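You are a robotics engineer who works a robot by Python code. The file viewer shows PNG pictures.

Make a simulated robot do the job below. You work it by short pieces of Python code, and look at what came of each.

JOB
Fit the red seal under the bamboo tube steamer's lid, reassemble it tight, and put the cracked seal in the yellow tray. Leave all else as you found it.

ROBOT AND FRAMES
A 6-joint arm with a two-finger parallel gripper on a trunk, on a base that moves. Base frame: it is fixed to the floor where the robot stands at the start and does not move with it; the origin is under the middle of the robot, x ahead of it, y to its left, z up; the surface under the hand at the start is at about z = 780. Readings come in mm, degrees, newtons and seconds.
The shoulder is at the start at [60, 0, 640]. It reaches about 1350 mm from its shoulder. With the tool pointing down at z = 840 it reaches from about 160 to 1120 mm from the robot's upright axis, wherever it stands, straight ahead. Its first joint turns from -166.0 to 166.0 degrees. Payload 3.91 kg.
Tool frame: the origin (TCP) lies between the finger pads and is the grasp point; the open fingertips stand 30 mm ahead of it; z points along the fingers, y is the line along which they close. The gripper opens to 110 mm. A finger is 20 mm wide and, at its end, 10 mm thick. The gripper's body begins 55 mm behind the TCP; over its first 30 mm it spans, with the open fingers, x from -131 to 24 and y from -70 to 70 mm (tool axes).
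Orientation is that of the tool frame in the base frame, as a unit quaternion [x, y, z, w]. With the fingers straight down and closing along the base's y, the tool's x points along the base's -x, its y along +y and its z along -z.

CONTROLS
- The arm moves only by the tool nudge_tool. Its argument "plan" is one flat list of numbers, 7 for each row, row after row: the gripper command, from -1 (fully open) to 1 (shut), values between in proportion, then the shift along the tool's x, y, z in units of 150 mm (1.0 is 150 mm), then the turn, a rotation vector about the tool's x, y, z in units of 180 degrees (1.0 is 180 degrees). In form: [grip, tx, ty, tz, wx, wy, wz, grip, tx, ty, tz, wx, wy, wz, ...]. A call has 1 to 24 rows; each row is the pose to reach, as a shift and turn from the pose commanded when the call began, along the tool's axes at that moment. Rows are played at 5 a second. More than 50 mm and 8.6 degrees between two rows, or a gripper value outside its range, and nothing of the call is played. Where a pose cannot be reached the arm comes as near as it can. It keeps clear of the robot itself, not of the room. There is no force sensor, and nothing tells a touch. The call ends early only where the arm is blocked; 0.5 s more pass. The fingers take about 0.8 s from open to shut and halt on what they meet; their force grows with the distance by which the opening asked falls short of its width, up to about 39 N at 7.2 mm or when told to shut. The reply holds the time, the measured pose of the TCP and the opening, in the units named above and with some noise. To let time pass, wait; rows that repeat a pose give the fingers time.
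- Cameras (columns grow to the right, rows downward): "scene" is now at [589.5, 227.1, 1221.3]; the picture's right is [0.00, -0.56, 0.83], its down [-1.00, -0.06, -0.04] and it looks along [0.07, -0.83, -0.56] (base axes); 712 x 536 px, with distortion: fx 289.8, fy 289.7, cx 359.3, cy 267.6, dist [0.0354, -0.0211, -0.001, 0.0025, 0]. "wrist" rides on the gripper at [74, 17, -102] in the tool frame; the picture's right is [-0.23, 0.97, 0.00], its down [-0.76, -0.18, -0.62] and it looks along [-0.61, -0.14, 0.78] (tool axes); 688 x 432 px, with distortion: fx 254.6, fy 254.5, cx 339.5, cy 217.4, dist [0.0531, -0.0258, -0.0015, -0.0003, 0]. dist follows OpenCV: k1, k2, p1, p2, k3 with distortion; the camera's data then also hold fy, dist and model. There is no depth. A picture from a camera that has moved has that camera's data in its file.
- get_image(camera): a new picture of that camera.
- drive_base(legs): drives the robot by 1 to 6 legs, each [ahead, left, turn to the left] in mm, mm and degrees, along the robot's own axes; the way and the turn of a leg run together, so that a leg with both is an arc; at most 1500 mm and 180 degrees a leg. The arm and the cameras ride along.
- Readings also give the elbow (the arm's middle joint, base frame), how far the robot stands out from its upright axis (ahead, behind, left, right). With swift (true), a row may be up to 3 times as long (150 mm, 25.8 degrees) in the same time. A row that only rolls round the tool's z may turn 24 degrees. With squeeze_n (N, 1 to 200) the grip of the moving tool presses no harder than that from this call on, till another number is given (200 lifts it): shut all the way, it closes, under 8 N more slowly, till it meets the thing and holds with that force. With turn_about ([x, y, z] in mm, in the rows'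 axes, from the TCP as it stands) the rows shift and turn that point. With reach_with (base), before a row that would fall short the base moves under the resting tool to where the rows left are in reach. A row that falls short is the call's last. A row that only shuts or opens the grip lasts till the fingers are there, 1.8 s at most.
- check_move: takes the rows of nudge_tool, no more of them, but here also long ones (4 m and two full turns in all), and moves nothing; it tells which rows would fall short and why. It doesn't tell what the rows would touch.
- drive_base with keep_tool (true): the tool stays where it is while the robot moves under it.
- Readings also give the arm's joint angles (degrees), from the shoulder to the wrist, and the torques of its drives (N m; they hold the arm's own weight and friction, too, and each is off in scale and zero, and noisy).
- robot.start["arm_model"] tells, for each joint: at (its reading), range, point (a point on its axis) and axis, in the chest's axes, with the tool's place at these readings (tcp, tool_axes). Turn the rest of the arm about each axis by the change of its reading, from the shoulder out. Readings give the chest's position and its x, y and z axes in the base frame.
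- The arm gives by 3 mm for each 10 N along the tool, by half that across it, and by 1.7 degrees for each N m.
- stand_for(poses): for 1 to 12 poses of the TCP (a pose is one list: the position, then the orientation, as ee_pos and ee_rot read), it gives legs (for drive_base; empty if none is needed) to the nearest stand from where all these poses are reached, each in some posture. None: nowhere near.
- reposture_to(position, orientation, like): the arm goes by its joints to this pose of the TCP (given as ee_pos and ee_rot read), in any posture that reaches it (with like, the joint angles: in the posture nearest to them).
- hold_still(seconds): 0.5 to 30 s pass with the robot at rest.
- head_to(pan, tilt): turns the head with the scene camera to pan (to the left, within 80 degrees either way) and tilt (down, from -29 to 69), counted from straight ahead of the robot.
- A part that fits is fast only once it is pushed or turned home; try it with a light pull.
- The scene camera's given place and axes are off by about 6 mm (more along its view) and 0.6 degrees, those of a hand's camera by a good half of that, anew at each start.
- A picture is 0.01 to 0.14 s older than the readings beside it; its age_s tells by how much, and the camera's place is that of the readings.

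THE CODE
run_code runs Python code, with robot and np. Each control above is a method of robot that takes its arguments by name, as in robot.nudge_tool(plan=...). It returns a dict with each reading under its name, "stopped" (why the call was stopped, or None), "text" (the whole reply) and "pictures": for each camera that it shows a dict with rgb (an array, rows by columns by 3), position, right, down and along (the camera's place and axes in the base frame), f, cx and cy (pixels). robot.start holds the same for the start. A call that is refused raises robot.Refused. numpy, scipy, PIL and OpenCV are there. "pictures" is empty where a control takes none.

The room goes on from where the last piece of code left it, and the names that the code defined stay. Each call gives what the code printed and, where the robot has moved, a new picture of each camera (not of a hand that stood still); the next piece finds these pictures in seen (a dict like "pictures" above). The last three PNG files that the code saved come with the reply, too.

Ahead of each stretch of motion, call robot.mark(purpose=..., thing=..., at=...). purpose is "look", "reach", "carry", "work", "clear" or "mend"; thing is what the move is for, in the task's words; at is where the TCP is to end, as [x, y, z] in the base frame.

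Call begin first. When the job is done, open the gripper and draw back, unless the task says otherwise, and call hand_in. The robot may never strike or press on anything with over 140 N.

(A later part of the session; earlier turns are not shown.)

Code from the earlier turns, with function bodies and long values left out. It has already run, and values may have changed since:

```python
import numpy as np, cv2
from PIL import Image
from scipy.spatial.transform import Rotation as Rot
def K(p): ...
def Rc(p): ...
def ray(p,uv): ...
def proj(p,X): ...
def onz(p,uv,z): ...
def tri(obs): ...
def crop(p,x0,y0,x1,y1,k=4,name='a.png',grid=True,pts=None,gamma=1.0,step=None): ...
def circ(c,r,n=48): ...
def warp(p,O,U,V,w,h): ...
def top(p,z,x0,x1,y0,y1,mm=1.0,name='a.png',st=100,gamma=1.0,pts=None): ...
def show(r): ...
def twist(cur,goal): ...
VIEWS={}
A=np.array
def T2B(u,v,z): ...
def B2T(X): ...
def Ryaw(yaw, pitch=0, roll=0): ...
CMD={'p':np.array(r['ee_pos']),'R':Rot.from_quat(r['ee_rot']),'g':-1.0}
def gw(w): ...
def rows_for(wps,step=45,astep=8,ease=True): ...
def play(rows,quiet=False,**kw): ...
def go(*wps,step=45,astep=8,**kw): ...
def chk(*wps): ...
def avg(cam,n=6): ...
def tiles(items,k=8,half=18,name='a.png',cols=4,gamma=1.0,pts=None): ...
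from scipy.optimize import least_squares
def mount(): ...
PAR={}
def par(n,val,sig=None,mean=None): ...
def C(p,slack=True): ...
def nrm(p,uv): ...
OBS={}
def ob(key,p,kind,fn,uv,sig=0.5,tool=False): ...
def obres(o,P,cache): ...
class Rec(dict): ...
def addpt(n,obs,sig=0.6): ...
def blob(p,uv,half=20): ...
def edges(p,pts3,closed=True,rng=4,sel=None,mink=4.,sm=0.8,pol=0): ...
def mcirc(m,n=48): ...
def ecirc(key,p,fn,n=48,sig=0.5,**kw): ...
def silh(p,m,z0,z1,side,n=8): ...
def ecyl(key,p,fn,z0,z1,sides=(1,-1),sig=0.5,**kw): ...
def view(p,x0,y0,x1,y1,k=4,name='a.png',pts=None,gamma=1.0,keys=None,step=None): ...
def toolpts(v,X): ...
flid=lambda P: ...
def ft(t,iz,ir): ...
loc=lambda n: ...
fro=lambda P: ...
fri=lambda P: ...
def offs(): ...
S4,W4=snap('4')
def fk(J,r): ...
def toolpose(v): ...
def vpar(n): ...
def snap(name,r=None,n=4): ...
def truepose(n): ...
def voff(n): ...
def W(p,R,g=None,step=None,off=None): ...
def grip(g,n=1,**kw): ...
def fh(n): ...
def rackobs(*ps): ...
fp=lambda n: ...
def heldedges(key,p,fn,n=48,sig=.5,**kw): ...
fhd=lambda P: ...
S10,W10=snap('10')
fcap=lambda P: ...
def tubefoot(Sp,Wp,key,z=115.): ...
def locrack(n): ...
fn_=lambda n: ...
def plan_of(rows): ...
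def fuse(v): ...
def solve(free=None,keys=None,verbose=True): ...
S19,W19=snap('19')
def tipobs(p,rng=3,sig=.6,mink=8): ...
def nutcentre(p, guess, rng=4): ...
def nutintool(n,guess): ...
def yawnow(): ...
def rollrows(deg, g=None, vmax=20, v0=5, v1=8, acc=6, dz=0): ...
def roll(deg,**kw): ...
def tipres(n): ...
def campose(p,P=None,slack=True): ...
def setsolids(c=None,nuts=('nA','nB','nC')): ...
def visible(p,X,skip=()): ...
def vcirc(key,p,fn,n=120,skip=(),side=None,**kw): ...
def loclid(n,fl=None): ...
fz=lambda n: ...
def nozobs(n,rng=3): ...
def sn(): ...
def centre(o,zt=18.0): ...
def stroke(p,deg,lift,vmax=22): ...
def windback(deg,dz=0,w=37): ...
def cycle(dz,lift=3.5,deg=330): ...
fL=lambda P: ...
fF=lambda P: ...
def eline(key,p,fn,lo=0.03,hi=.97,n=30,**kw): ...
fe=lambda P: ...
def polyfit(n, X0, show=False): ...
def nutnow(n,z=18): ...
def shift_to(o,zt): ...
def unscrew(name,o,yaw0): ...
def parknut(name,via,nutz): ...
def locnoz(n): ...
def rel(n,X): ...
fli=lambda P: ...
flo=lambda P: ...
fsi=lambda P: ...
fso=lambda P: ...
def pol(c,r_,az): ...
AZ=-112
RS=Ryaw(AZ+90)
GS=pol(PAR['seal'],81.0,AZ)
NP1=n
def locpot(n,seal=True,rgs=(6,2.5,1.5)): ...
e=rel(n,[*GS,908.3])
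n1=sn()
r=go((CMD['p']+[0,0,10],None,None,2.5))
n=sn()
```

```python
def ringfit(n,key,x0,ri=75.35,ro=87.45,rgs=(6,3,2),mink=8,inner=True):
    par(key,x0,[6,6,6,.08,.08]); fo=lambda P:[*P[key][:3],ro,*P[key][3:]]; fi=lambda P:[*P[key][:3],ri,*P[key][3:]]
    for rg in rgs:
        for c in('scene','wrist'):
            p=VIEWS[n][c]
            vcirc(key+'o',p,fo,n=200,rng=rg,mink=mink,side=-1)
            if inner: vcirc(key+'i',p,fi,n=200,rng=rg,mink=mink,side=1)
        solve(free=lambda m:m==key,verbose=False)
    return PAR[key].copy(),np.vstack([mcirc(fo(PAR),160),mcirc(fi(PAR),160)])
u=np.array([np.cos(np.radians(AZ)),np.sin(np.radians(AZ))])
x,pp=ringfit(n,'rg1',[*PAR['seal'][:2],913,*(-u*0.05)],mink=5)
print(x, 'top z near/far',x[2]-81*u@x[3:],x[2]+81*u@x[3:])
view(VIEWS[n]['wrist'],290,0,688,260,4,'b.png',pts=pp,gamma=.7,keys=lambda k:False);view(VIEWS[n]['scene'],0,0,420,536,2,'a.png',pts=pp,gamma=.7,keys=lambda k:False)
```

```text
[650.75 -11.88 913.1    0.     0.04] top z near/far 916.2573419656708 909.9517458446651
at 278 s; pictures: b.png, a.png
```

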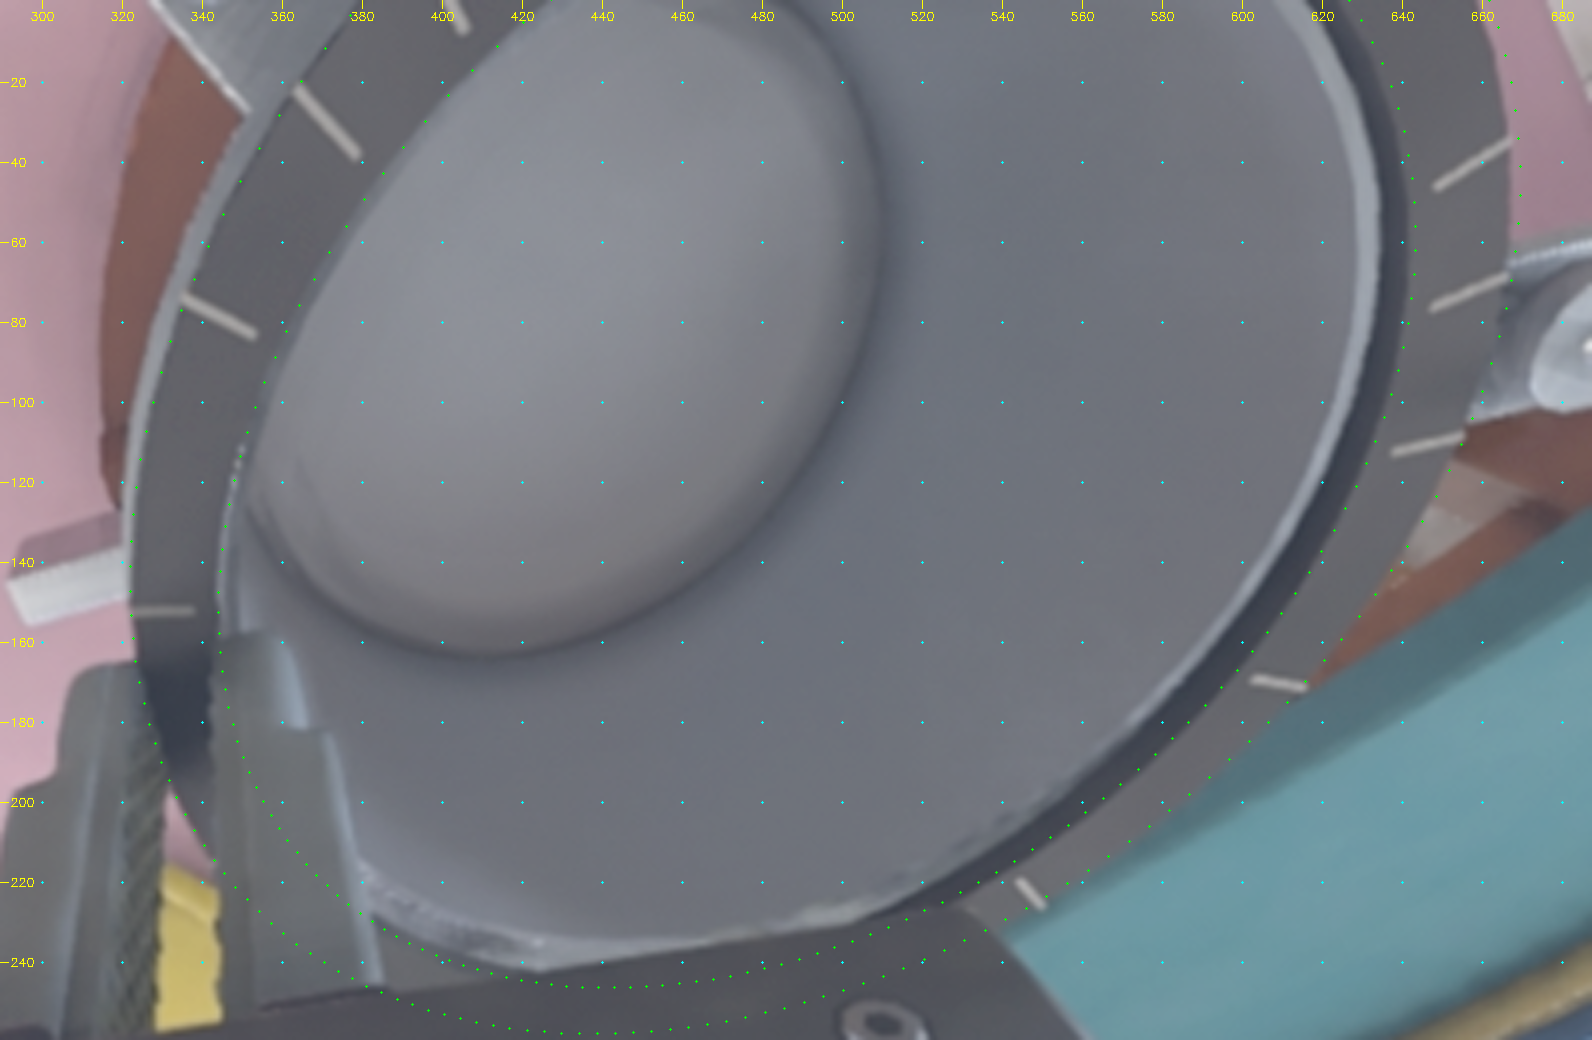

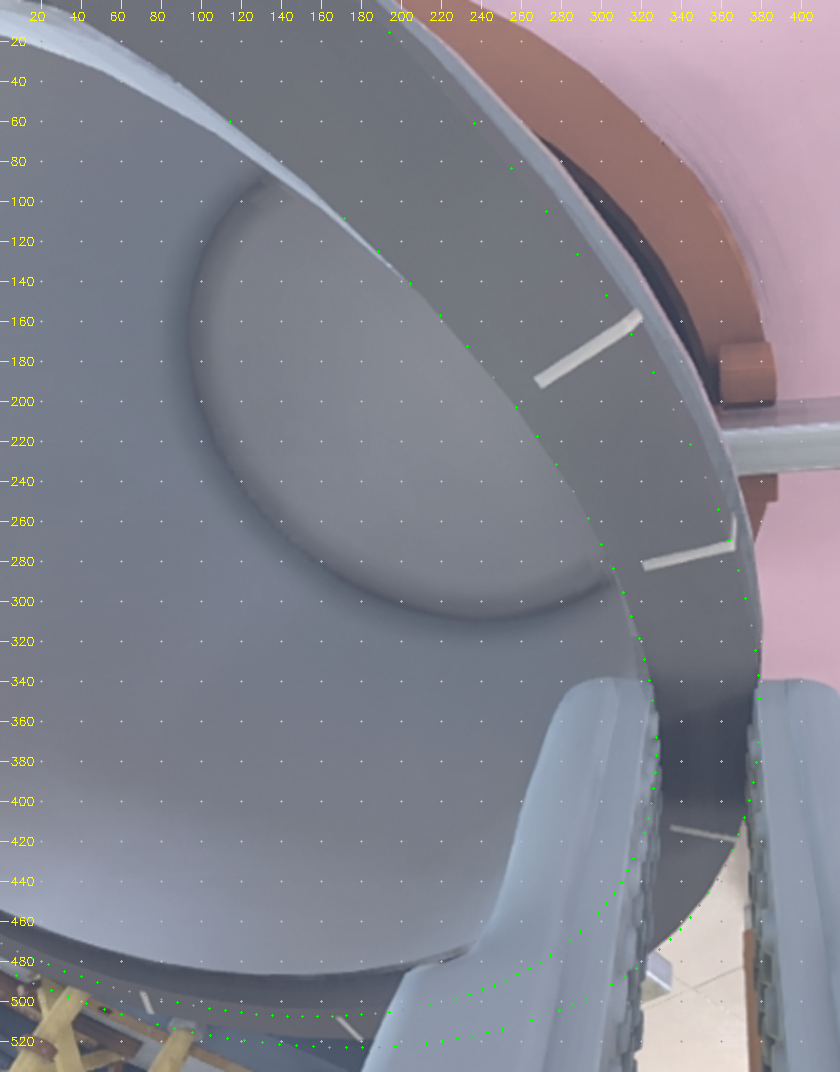

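```python
robot.mark(purpose='carry',thing='cracked seal',at=[*T2B(753,-519,0)[:2],736])
RS2=Ryaw(AZ+90+2)
r=go((CMD['p']+[0,0,8],RS2,None,2.5),(CMD['p']+[0,0,36],RS2,None,6)); n=sn()
t,R=truepose(n); c_=t+R.apply([0,81,29]); x,pp=ringfit(n,'rg2',[*c_[:2],c_[2]-2,*(-u*0.03)],mink=6,rgs=(10,6,3,2))
print(x,rel(n,x[:3]),'top z near/far',x[2]-81*u@x[3:],x[2]+81*u@x[3:])
view(VIEWS[n]['wrist'],290,0,688,260,3,'b.png',pts=pp,gamma=.7,keys=lambda k:False)
```

```text
t 280.2 pos [620.8, -87.0, 981.9] err [ 1.24 -1.31  1.5 ] [ 0.15  0.21 -0.28] w 9.8 J [-20.6, -3.5, 0.0, 103.0, 0.1, 80.3, 57.0] tq [-0.95, -22.45, -0.14, -20.03, -0.23, -0.21, 0.02] stop None
[650.9  -12.24 950.43  -0.     0.02] [-2.48 81.1  31.95] top z near/far 951.6608495549948 949.1900845245885
at 280 s; pictures: scene, wrist, b.png
```

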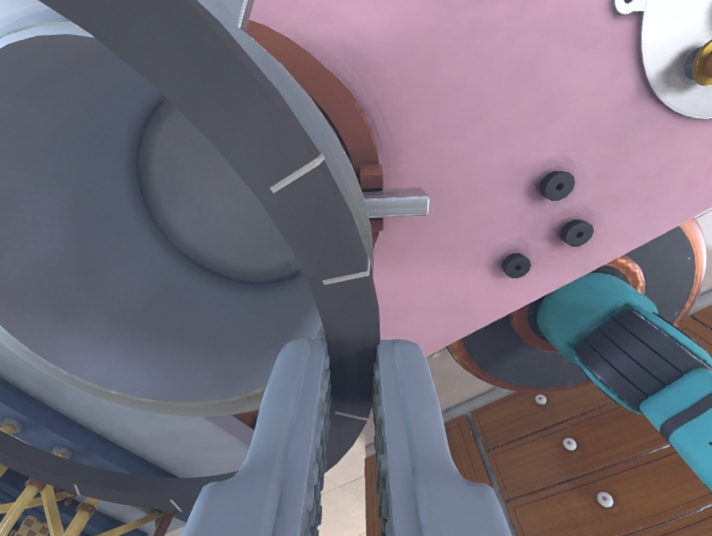

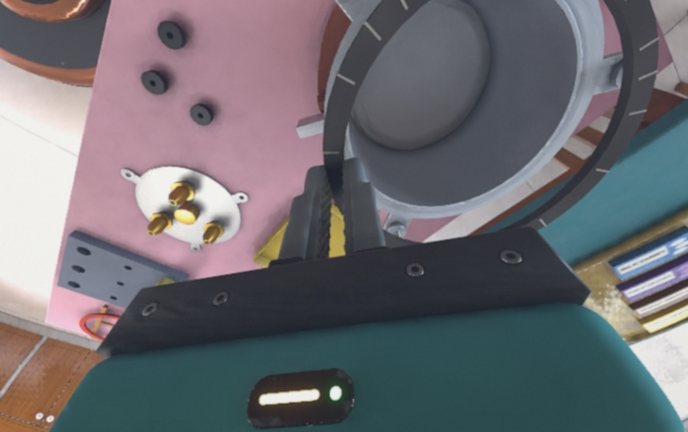

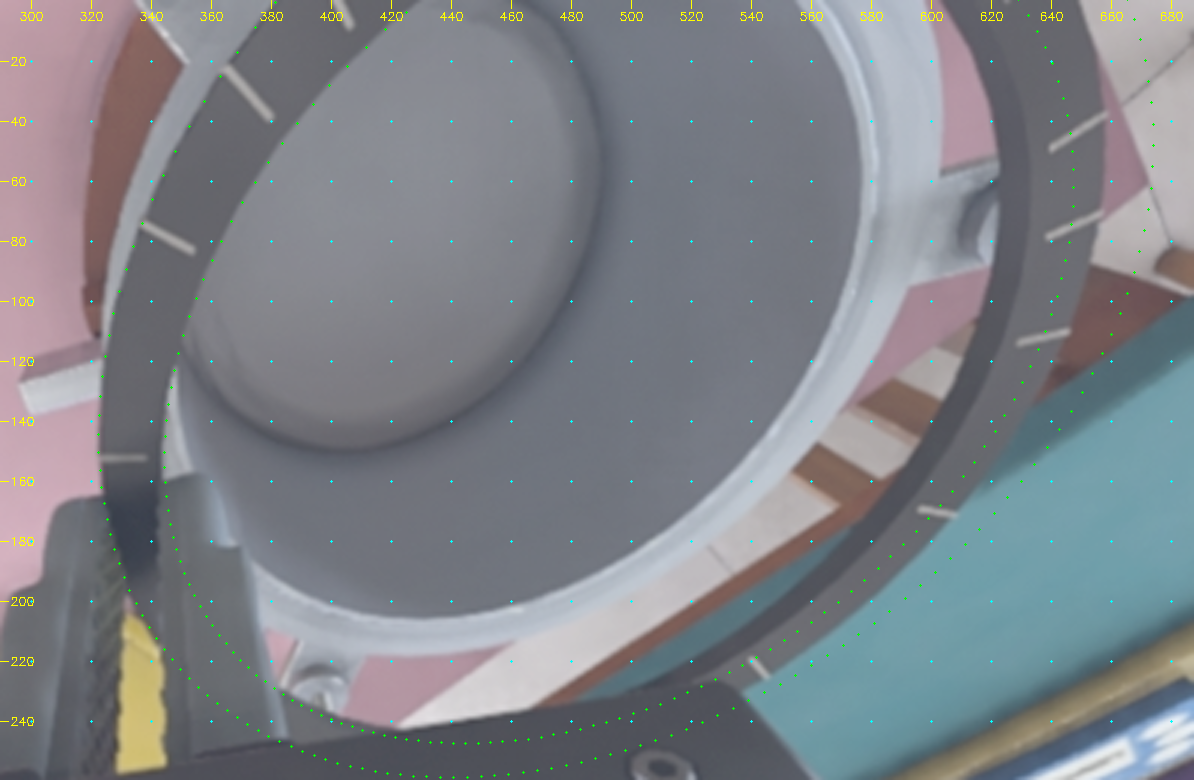

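```python
x,pp=ringfit(n,'rg2',[*c_[:2],c_[2]-6,*(-u*0.075)],mink=6,rgs=(6,3,2)); RT=rel(n,x[:3])
print(x,RT,'top z near/far',x[2]-81*u@x[3:],x[2]+81*u@x[3:])
# tray rim corners on the plane z=719 from several views
for nm,ob_ in {'NL':[(S4,(503,209)),(S10,(486,152)),(S19,(162,268))],'NR':[(S4,(655,209)),(S10,(653,152)),(S19,(235,72))],'FL':[(S4,(541,33))],'FR':[(S4,(708,39))]}.items():
    print(nm,[B2T(onz(C(p),uv,719))[:2] for p,uv in ob_])
TC=T2B(751,-519,0)[:2]; RY=Ryaw(-28); q=TC-RY.apply([RT[0],RT[1],0])[:2]; print(q)
robot.mark(purpose='carry',thing='cracked seal',at=[q[0],q[1],736])
off=[np.array([-0.3,-0.8,2.0]),np.zeros(3)]
p0=CMD['p'].copy()
r=go((p0+[1,-3,18],RS2,None,9),(p0+[30,-70,24],RS2,None,22),W([760,-330,960],Ryaw(-25),None,28,off=off),W([q[0]-3,q[1]+6,850],RY,None,24,off=off),W([*q,778],RY,None,16,off=off))
n=sn(); print(voff(n))
```

```text
[651.01 -13.35 949.09   0.01   0.07] [-2.97 80.09 33.28] top z near/far 954.8577168048698 943.328585536317
NL [array([ 642.34, -410.75]), array([ 642.61, -409.44]), array([ 851.21, -408.96])]
NR [array([ 644.53, -634.62]), array([ 645.04, -634.19]), array([ 646.48, -407.63])]
FL [array([ 853.79, -410.18])]
FR [array([ 857.52, -622.43])]
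[ 824.74 -361.22]
t 286.1 pos [823.7, -359.8, 778.2] err [-1.34  0.62  2.2 ] [ 0.11 -0.03  0.23] w 9.9 J [10.6, 10.4, 0.0, 109.1, 0.2, 60.2, 33.1] tq [-1.48, -35.04, -0.17, -18.3, -0.34, -0.24, 0.11] stop None
(array([-1.72,  0.4 ,  1.91]), array([ 0.12, -0.05,  0.23]))
at 286 s; pictures: scene, wrist
```

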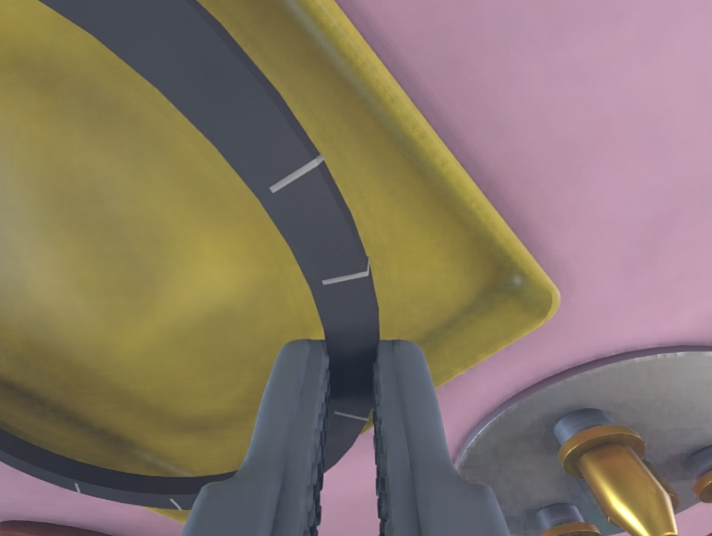

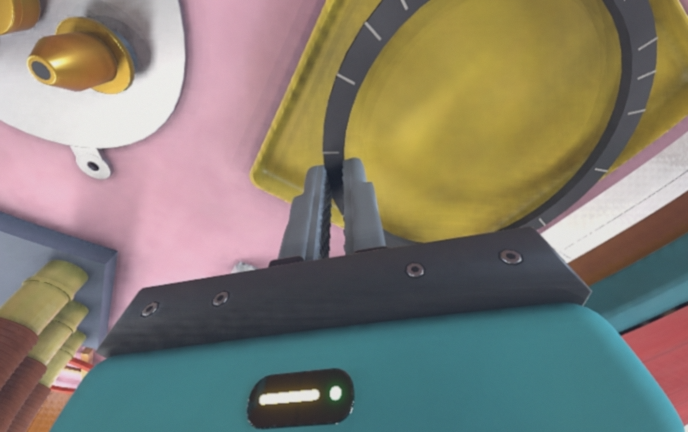

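```python
S_,W_=VIEWS[n]['scene'],VIEWS[n]['wrist']
X,e=tri([(C(S_),A((560,301))),(C(W_),A((251,181)))]); print('outer corner',B2T(X),e)
X,e=tri([(C(S_),A((516,280))),(C(W_),A((268,171)))]); print('inner floor corner?',B2T(X),e)
print([B2T(onz(C(W_),uv,719))[:2] for uv in((326,0),(296,70),(270,135),(680,105),(640,150),(300,200))],[B2T(onz(C(S_),uv,719))[:2] for uv in((337,0),(450,147),(500,350),(440,386))])
print('ring centre',B2T(truepose(n)[0]+truepose(n)[1].apply(RT)))
```

```text
outer corner [ 650.88 -621.29  722.42] [array([-0.2, -0. ]), array([-0.1,  0. ])]
inner floor corner? [ 657.73 -615.32  710.92] [array([-3. , -0.2]), array([-1. ,  0.7])]
[array([ 645.2 , -509.64]), array([ 646.28, -543.22]), array([ 648.73, -584.65]), array([ 847.99, -432.83]), array([ 858.92, -460.88]), array([ 688.21, -619.16])] [array([ 748.6 , -621.99]), array([ 709.56, -622.91]), array([ 641.8 , -596.92]), array([ 641.25, -570.46])]
ring centre [ 749.8  -517.17  744.82]
at 286 s; pictures: none, as the robot has not moved
```

```python
off=[voff(n)[0]*[.5,.5,1],np.zeros(3)]
r=go(W([*q,752],RY,None,9,off=off),W([*q,738],RY,None,4,off=off)); n=sn(); print(truepose(n)[0])
t,R=truepose(n); c_=t+R.apply([RT[0],RT[1],0]); ua=R.apply([0,-1,0])[:2]
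x,pp=ringfit(n,'rg3',[*c_[:2],710,*(-ua*0.015)],mink=10,rgs=(10,6,3,2)); print(x,'top z near/far',x[2]-81*ua@x[3:],x[2]+81*ua@x[3:])
```

```text
t 287.9 pos [824.0, -362.9, 739.2] err [-1.6  -1.48  3.11] [ 0.22 -0.06  0.23] w 9.8 J [10.9, 12.2, 0.0, 111.2, 0.3, 56.3, 32.8] tq [-2.09, -34.32, -0.27, -15.69, -0.24, -0.45, 0.14] stop None
[ 824.54 -363.11  738.56]
[ 864.96 -292.89  709.39   -0.     -0.  ] top z near/far 709.0293429595862 709.7509454336185
at 288 s; pictures: scene, wrist
```

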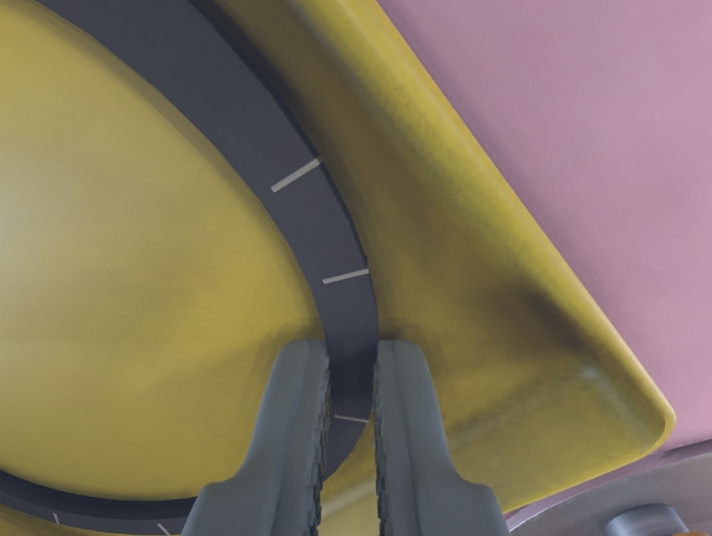

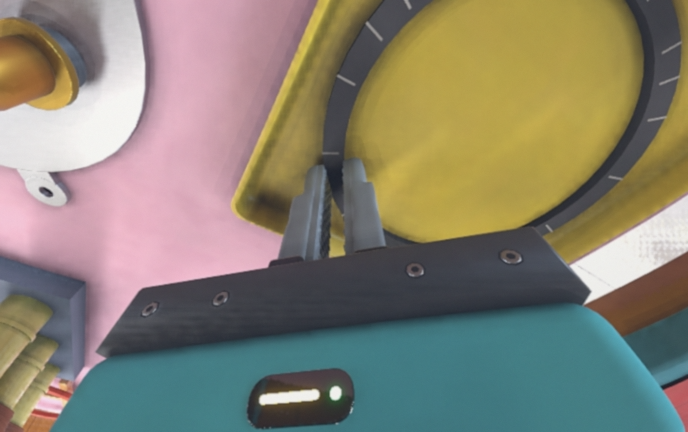

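```python
robot.mark(purpose='clear',thing='cracked seal',at=[q[0],q[1],800])
grip(gw(24)); p0=CMD['p'].copy()
go((p0+[0,0,45],None,None,18),(p0+[-25,-8,110],None,None)); NTR=sn()
RR=Ryaw(-73); GR=pol(PAR['ring'],81.2,197)
robot.mark(purpose='reach',thing='red seal',at=[GR[0],GR[1],740])
off=[np.array([0,-0.5,1.0]),np.zeros(3)]
wp=[W(T2B(560,-680,945),Ryaw(-40),gw(26),off=off),W(T2B(440,-950,950),Ryaw(-60),gw(26),off=off),W([GR[0]-3,GR[1]+12,850],RR,gw(26),off=off),W([*GR,765],RR,gw(26),25,off=off)]
chk(*wp); r=go(*wp); n=sn(); print(voff(n))
x,pp=ringfit(n,'rr',[*PAR['ring'],0,0],mink=15,rgs=(10,6,3,2)); print(x,rel(n,x[:3]))
view(VIEWS[n]['wrist'],290,0,688,260,3,'b.png',pts=pp,keys=lambda k:False);view(VIEWS[n]['scene'],0,0,480,536,2,'a.png',pts=pp,keys=lambda k:False); Image.fromarray(np.hstack([VIEWS[NTR]['scene']['rgb'][:432],VIEWS[NTR]['wrist']['rgb']])).save('c.png')
```

```text
t 288.5 pos [825.5, -362.0, 736.9] err [-0.1  -0.58  0.81] [0.25 0.06 0.23] w 23.5 J [10.9, 12.3, 0.0, 111.3, 0.4, 56.2, 32.8] tq [-0.99, -36.66, -0.26, -16.81, -0.26, -0.41, 0.11] stop None
t 290.2 pos [799.3, -370.0, 847.1] err [-1.3  -0.58  1.01] [0.25 0.06 0.23] w 23.5 J [11.4, 5.8, 0.0, 107.1, 0.3, 66.9, 32.4] tq [-1.83, -32.08, -0.13, -19.04, -0.34, -0.26, 0.13] stop None
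22 every row is in reach
t 295.0 pos [726.3, -975.0, 764.7] err [-0.15  0.18  0.7 ] [ 0.09 -0.07  0.25] w 25.8 J [61.0, 22.2, 0.0, 93.7, 0.1, 63.9, 27.7] tq [-1.4, -46.73, -0.42, -18.23, -0.37, -0.32, 0.06] stop None
(array([ 0.03, -0.52,  0.18]), array([0.1 , 0.03, 0.26]))
[ 803.19 -952.13  714.85   -0.      0.  ] [-0.34 80.24 49.33]
at 295 s; pictures: scene, wrist, b.png, a.png, c.png
```

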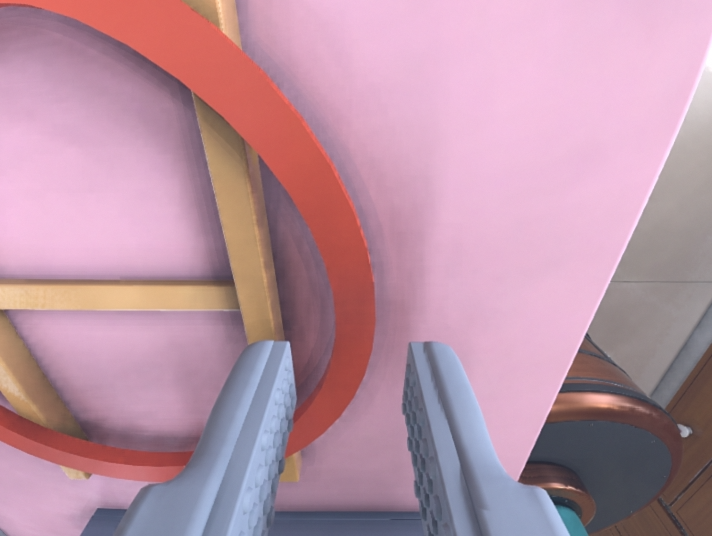

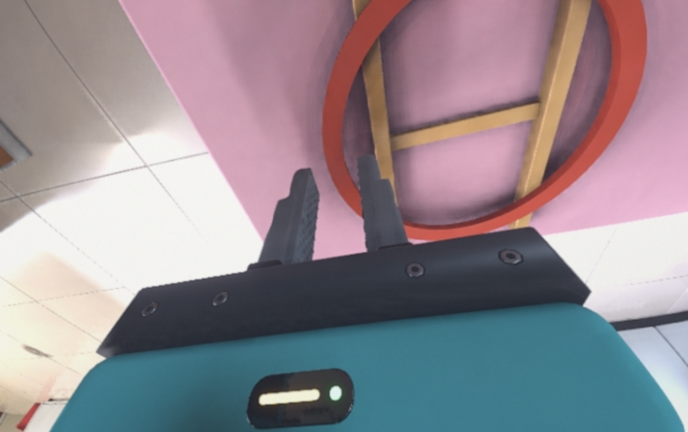

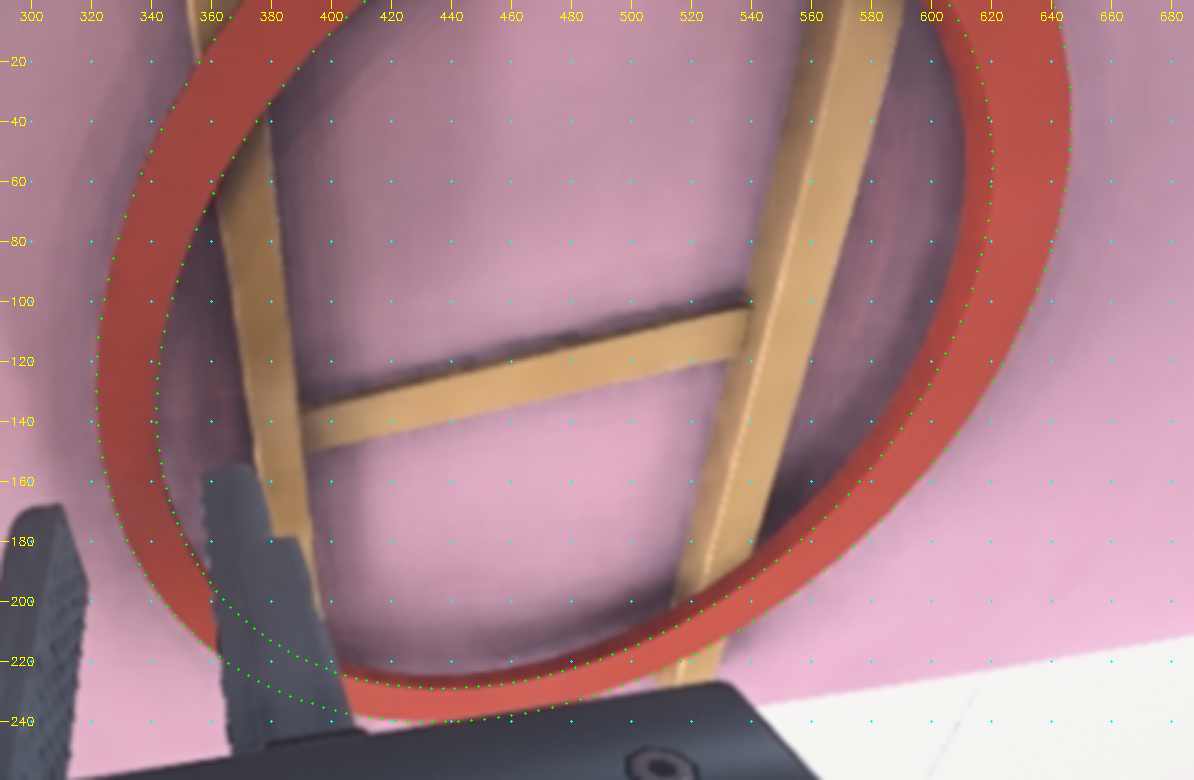

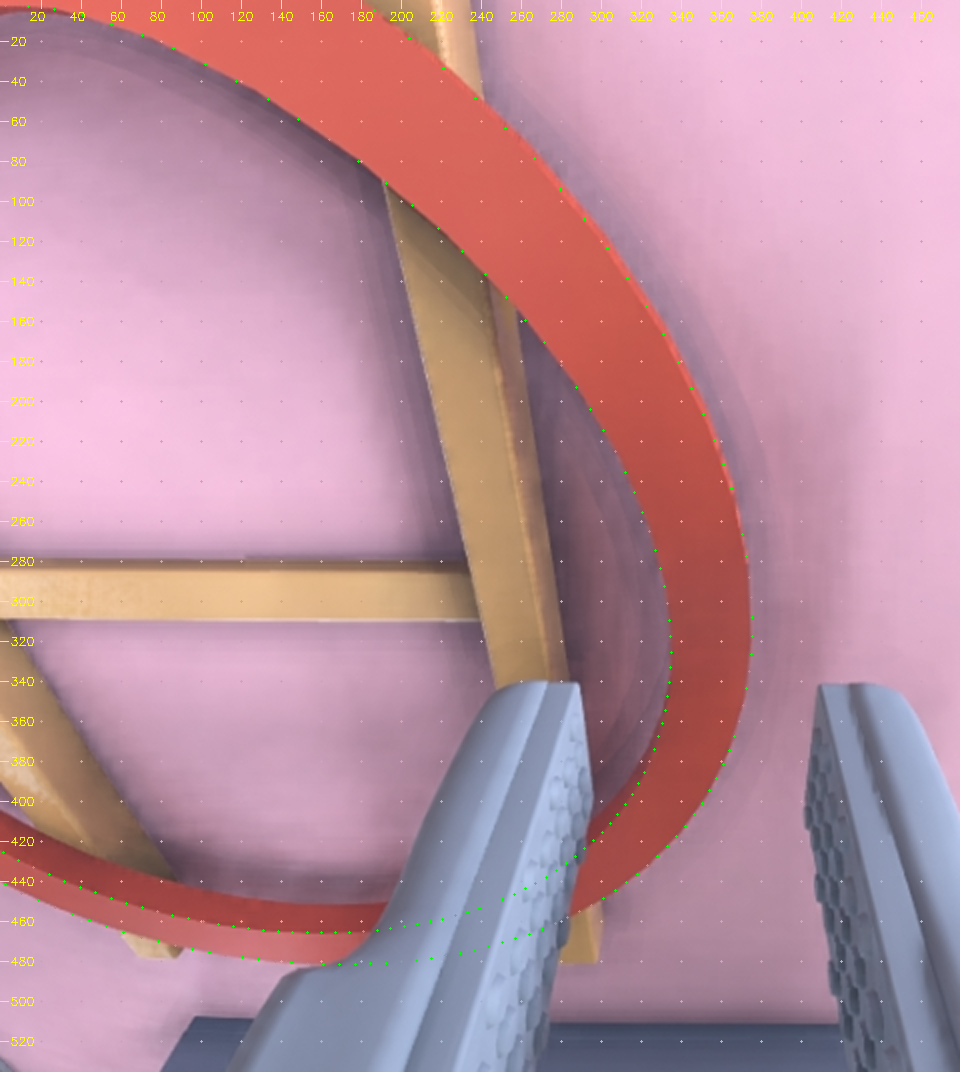

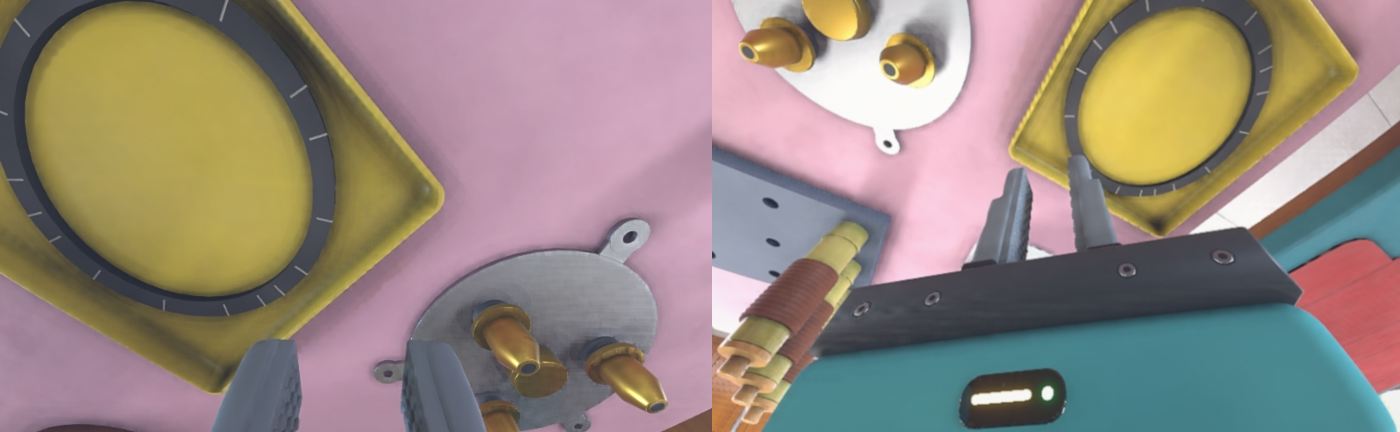

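```python
e=rel(n,x[:3])
r=go((CMD['p']+CMD['R'].apply([e[0],e[1]-81.2,e[2]-26.8]),None,gw(22),7)); n=sn()
t,R=truepose(n); x,pp=ringfit(n,'rr',[*x[:3],0,0],mink=15,rgs=(6,3,2)); e=rel(n,x[:3]); print(e)
assert 24.5<e[2]<28 and abs(e[1]-81.2)<3
r=grip(1.0,squeeze_n=25)
robot.mark(purpose='carry',thing='red seal',at=[*GS,938])
r=go((CMD['p']+[0,0,30],None,None,7)); n=sn()
def heldring(n,key,z=28,tilt=0.02):
    t,R=truepose(n); c_=t+R.apply([0,81,z+81*tilt]); ua=R.apply([0,-1,0])[:2]
    x,pp=ringfit(n,key,[*c_,*(-ua*tilt)],mink=15,rgs=(12,6,3,2))
    Nw=np.array([x[3],x[4],1.]); Nt=R.inv().apply(Nw/np.linalg.norm(Nw))
    print('centre in tool',rel(n,x[:3]),'normal in tool',Nt*100,'top z near/far',x[2]-81*ua@x[3:],x[2]+81*ua@x[3:]); return x,pp
x,pp=heldring(n,'rr2')
view(VIEWS[n]['wrist'],290,0,688,260,3,'b.png',pts=pp,keys=lambda k:False)
```

```text
t 296.4 pos [724.4, -976.5, 741.0] err [-1.23 -0.72 -0.47] [0.14 0.18 0.25] w 23.4 J [61.1, 23.1, 0.0, 94.9, 0.1, 61.9, 27.8] tq [-1.45, -47.45, -0.31, -18.1, -0.35, -0.35, 0.12] stop None
[ 0.11 81.76 26.09]
t 297.7 pos [724.6, -976.5, 741.3] err [-1.03 -0.72 -0.17] [0.3  0.21 0.15] w 9.4 J [61.1, 23.2, 0.0, 94.8, 0.1, 62.1, 27.8] tq [-0.76, -46.13, -0.1, -16.56, -0.22, -0.19, 0.04] stop None
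t 299.3 pos [725.5, -976.5, 772.9] err [-0.13 -0.72  1.43] [0.27 0.37 0.15] w 9.4 J [61.1, 22.1, 0.0, 93.0, 0.1, 65.1, 27.8] tq [-1.41, -46.93, -0.13, -19.01, -0.29, -0.23, 0.12] stop None
centre in tool [-1.05 80.38 26.  ] normal in tool [  4.36  -0.43 -99.9 ] top z near/far 746.3782677032867 746.399878729408
at 299 s; pictures: scene, wrist, b.png
```

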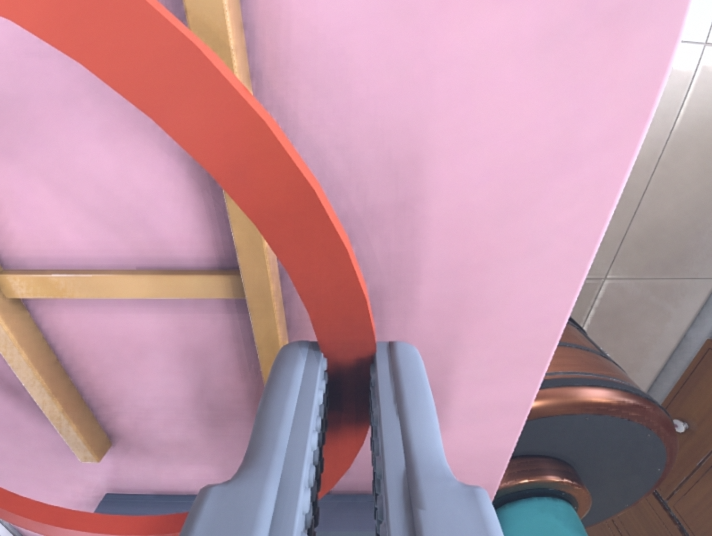

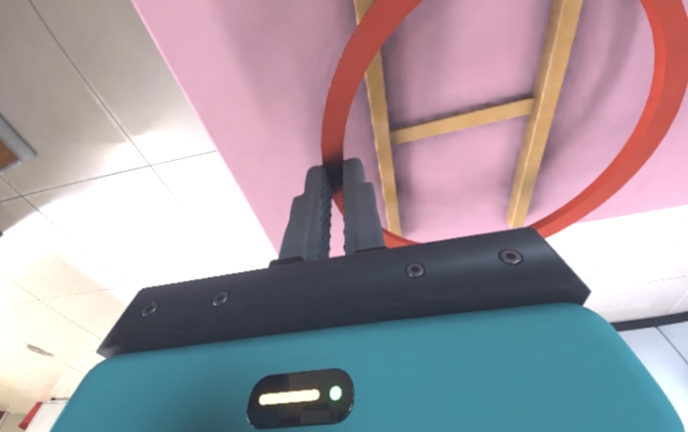

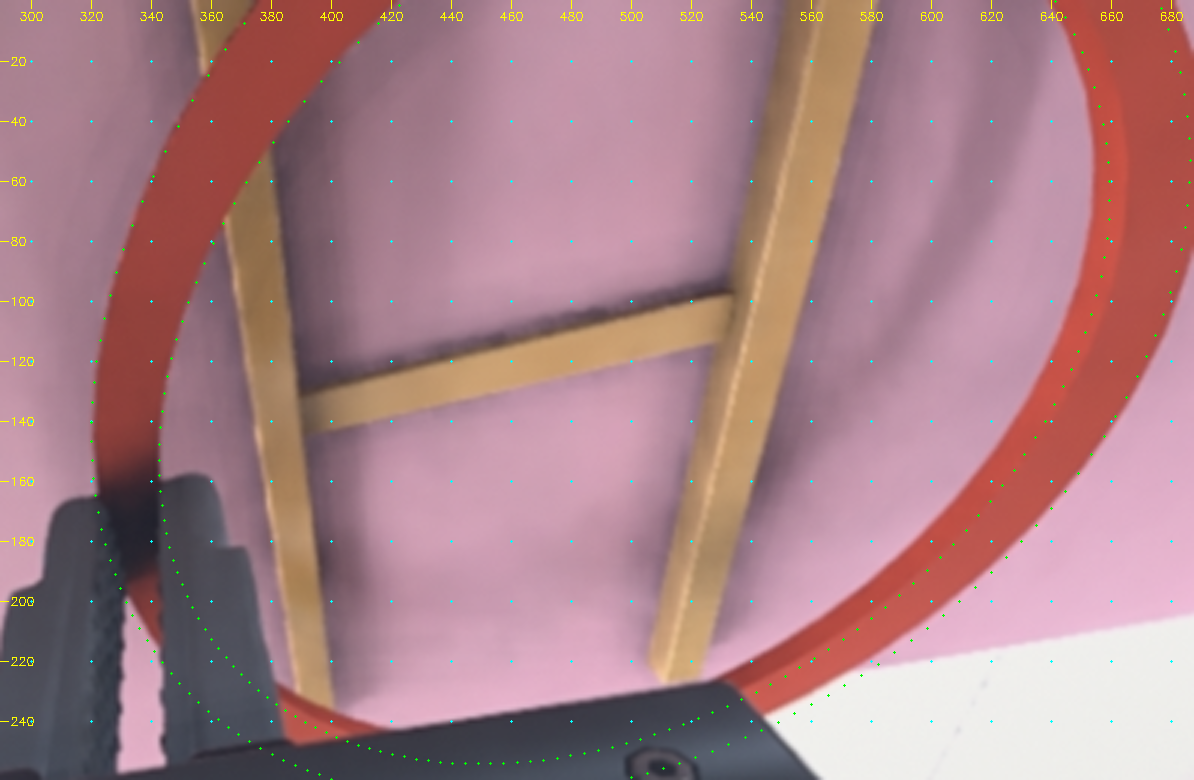

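```python
def redfit(n,x0,show=True,rgs=(14,8,4,2),free_dims=False):
    v=VIEWS[n]; x=np.r_[x0,RDIM]
    imgs={}
    for c in('scene','wrist'):
        im=v[c]['rgb'].astype(float); red=np.clip((im[...,0]-np.maximum(im[...,1],im[...,2])-0.8*np.clip(im[...,1]-im[...,2]-15,0,255))/(im[...,0]+25),0,.4)*600
        q=dict(v[c]); q['rgb']=np.repeat(red[...,None],3,2); imgs[c]=q
    def circle(x,which):
        N=np.array([x[3],x[4],1.]);N/=np.linalg.norm(N); cz=x[:3]-N*(x[7] if which[1]=='b' else 0)
        return np.r_[cz,x[5] if which[0]=='i' else x[6],x[3],x[4]]
    for rg in rgs:
        data=[]
        for c,p in imgs.items():
            o=C(p)['position']
            for which,side in(('ot',-1),('ob',1),('it',1),('ib',-1)):
                m=circle(x,which); X=mcirc(m,240); d=X[:,:2]-m[:2]; e=o-X
                N=np.array([x[3],x[4],1.]); d3=X-m[:3]; cs=(d3*e).sum(1)/np.linalg.norm(d3,axis=1)/np.linalg.norm(e,axis=1)
                ok=(cs*side>0)&visible(p,X)
                t,R=truepose(n); T=R.inv().apply(X-t); ok&=~((np.abs(T[:,0])<22)&(np.abs(T[:,1])<25))
                E=edges(p,X,rng=rg,mink=18,sel=lambda i,u:ok[i],pol=1 if which[0]=='i' else -1) if False else None
                cand=[edges(p,X,rng=rg,mink=18,sel=lambda i,u:ok[i],pol=s_) for s_ in(1,-1)]
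                # the normal's side is fixed by the circle's winding; redness must fall away from the ring's body
                uv=proj(C(p),X[ok][:2]) if ok.sum()>2 else None
                if uv is None: continue
                i0=np.flatnonzero(ok)[ok.sum()//2]; a_,b_,cc=proj(C(p),np.array([X[i0-1],X[(i0+1)%240],X[i0]+(X[i0]-m[:3])*0.02]))
                if not np.isfinite([a_,b_,cc]).all(): 
                    continue
                tt=b_-a_; outward=np.sign(np.array([tt[1],-tt[0]])@(cc-(a_+b_)/2))
                s_=outward*(1 if which[0]=='i' else -1); E=cand[0 if s_>0 else 1]
                if len(E)>2: cp=C(p); data.append((which,np.array(cp['position']),ray(cp,E),ray(cp,E+[1,0]),ray(cp,E+[0,1])))
        def res(y):
            out=[]
            for which,o,d,du,dv in data:
                m=circle(y,which); N=np.array([y[3],y[4],1.])
                f=lambda d:np.linalg.norm(o+d*(((m[:3]-o)@N)/(d@N))[:,None]-m[:3],axis=1)-m[3]
                e0=f(d); out.append(e0/np.hypot(f(du)-e0,f(dv)-e0))
            return np.r_[np.concatenate(out),(y[5:]-RDIM)/(.5 if free_dims else .01)]
        sol=least_squares(res,x,loss='soft_l1',f_scale=max(.5,rg/6),x_scale=[1,1,1,.01,.01,1,1,1]); x=sol.x
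    t,R=truepose(n); Nw=np.array([x[3],x[4],1.]); Nt=R.inv().apply(Nw/np.linalg.norm(Nw))
    print('n',len(sol.fun),'med %.2f'%np.median(np.abs(sol.fun)),'x',x[:3],'slope%',x[3:5]*100,'dims',x[5:],'in tool',rel(n,x[:3]),'normal in tool',Nt*100)
    pp=np.vstack([mcirc(circle(x,w),160) for w in('ot','it','ib')])
    if show: view(v['wrist'],290,0,688,260,3,'b.png',pts=pp,keys=lambda k:False);view(v['scene'],0,0,480,536,2,'a.png',pts=pp,keys=lambda k:False)
    return x[:5],x[5:]
RDIM=np.array([75.35,87.45,6.0])
nprev=str(int(n)-2)
_,dm=redfit(nprev,[803.2,-952.1,714.8,0,0],show=False,free_dims=True,rgs=(4,2)); RDIM=dm
x,_=redfit(n,[*x[:3],0,0])
```

```text
n 331 med 0.24 x [ 803.23 -952.12  715.04] slope% [-0.15  0.16] dims [75.23 87.53  6.06] in tool [-0.34 80.29 49.14] normal in tool [   0.39   -0.09 -100.  ]
n 216 med 0.19 x [ 802.87 -952.59  746.27] slope% [-0.96 -0.48] dims [75.25 87.53  6.05] in tool [-0.1  81.09 26.12] normal in tool [  0.43  -1.48 -99.99]
at 299 s; pictures: b.png, a.png
```

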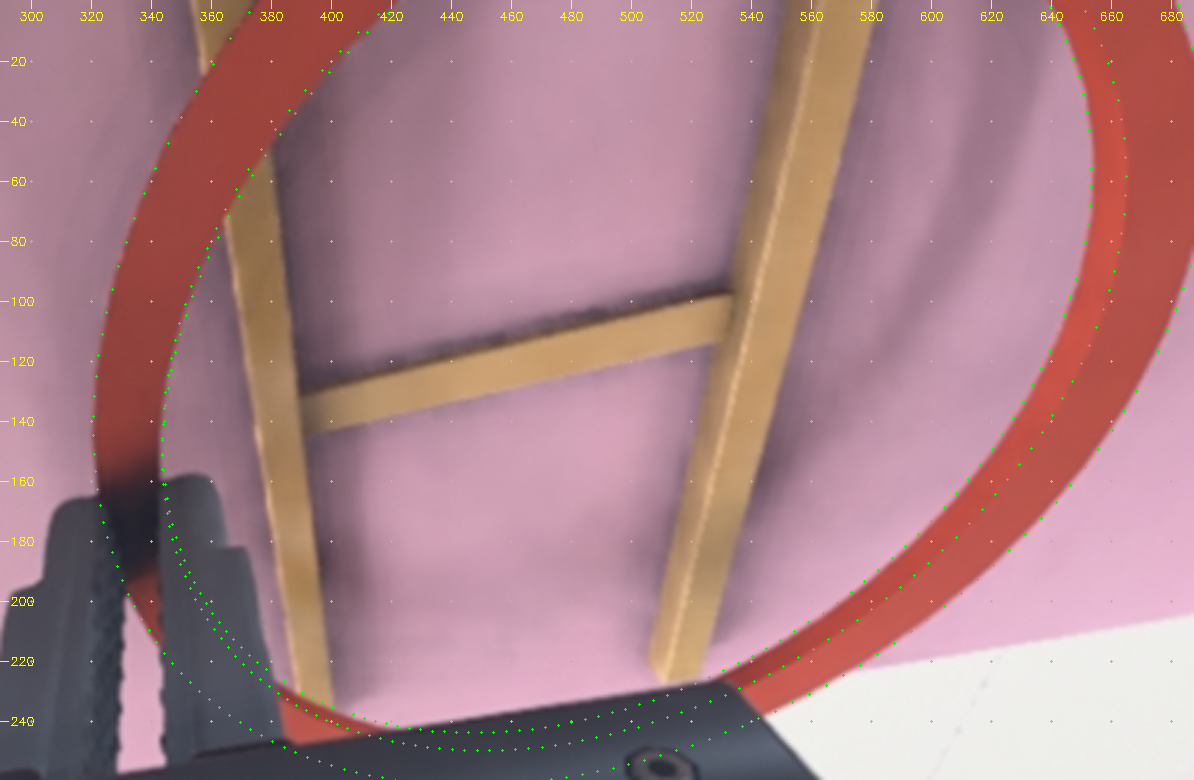

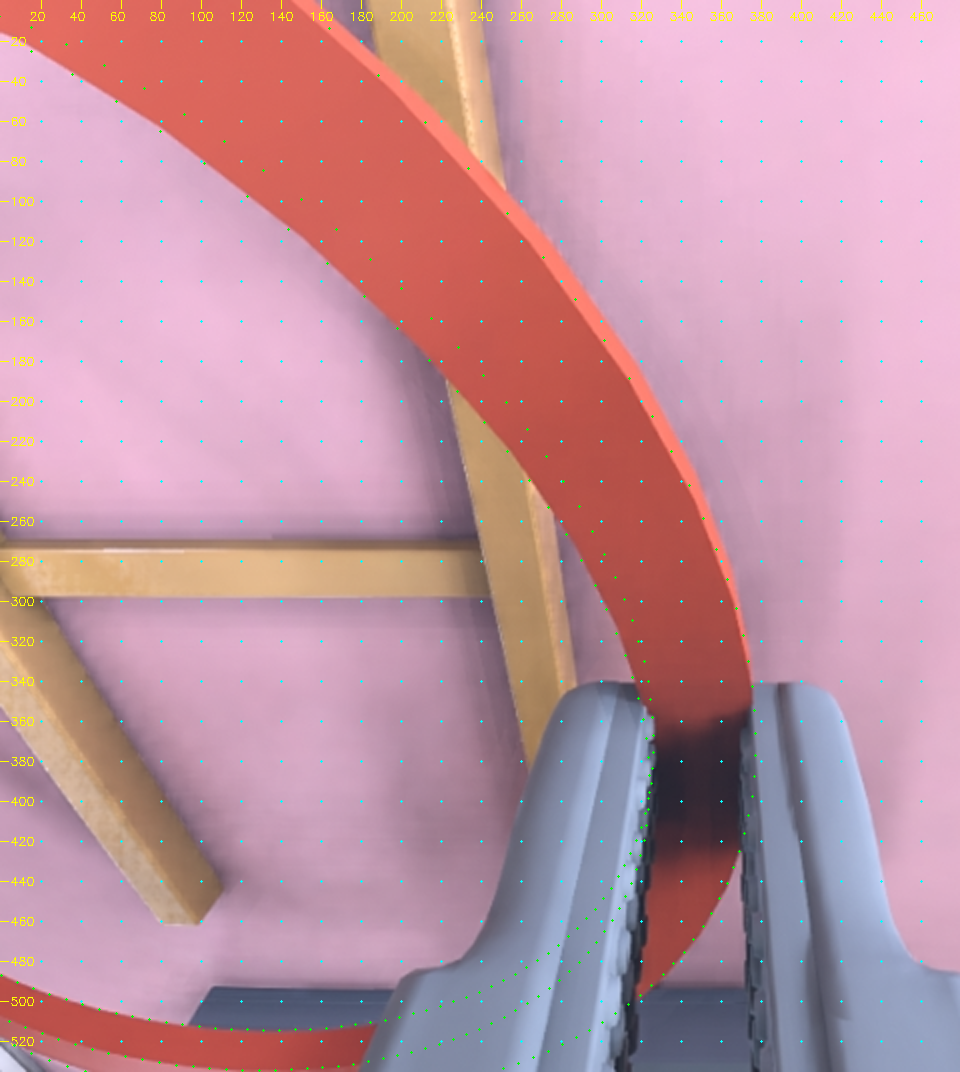

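```python
def ringtool(n,x):
    t,R=truepose(n); Nw=np.array([x[3],x[4],1.]); return rel(n,x[:3]),R.inv().apply(Nw/np.linalg.norm(Nw))
def level(R,Nt,Nw=(0,0,1.)):
    a=R.apply(Nt); Nw=np.array(Nw)/np.linalg.norm(Nw); ax=np.cross(a,Nw); return Rot.from_rotvec(ax/np.linalg.norm(ax)*np.arcsin(np.linalg.norm(ax)))*R
ct,Nt=ringtool(n,x)
far=RS.apply([0,1,0]); RP=level(RS,Nt,np.array([0,0,1.])+0.004*far)
def ringpose(ztop): return np.r_[PAR['pot'],ztop]-RP.apply(ct)
print(ringpose(910.5))
robot.mark(purpose='carry',thing='red seal',at=list(ringpose(910.5)))
off=[np.array([-0.1,-1.,1.8]),np.zeros(3)]
p0=CMD['p'].copy()
wp=[(p0+[-3,3,110],RR,None,30),W(T2B(432,-1040,975),Ryaw(-70),None,36,off=off),W(T2B(470,-600,1000),Ryaw(-45),None,42,off=off),W(ringpose(965)+[-3,-25,0],RP,None,36,off=off),W(ringpose(925),RP,None,16,off=off)]
chk(*wp); r=go(*wp); n=sn(); print(voff(n))
t,R=truepose(n); Nw=R.apply(Nt); x,_=redfit(n,[*(t+R.apply(ct)),Nw[0]/Nw[2],Nw[1]/Nw[2]],show=False)
pp=np.vstack([mcirc(f(PAR),200) for f in(fli,flo)]+[circ([*PAR['pot'],902.3],88.8,200)]+[np.c_[np.tile(PAR[k][:2],(2,1)),[908.4,923]] for k in('nA','nB','nC')])
view(VIEWS[n]['wrist'],290,0,688,260,4,'b.png',pts=pp,keys=lambda k:False);view(VIEWS[n]['scene'],0,0,480,536,2,'a.png',pts=pp,keys=lambda k:False)
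```

```text
[619.24 -86.43 938.14]
32 every row is in reach
t 305.4 pos [616.0, -238.4, 995.8] err [-0.55 -3.51 -0.53] [ 0.05 -0.14  0.19] w 9.4 J [-6.5, -11.0, 0.0, 108.7, -0.3, 82.6, 55.3] tq [-0.92, -14.78, -0.23, -19.41, -0.32, -0.32, 0.06] stop None
t 307.4 pos [619.0, -85.6, 952.6] err [-0.34 -0.17  1.76] [ 0.07 -0.12 -0.03] w 9.4 J [-20.9, -2.9, 0.0, 105.5, -0.4, 78.2, 59.2] tq [-0.73, -23.27, -0.23, -19.62, -0.27, -0.33, 0.06] stop None
(array([ 0.16, -1.19,  1.95]), array([ 0.02, -0.09, -0.07]))
n 185 med 0.22 x [650.01 -11.98 925.05] slope% [0.37 0.05] dims [75.23 87.53  6.06] in tool [-0.33 81.12 26.28] normal in tool [ -0.03  -1.61 -99.99]
at 307 s; pictures: scene, wrist, b.png, a.png
```

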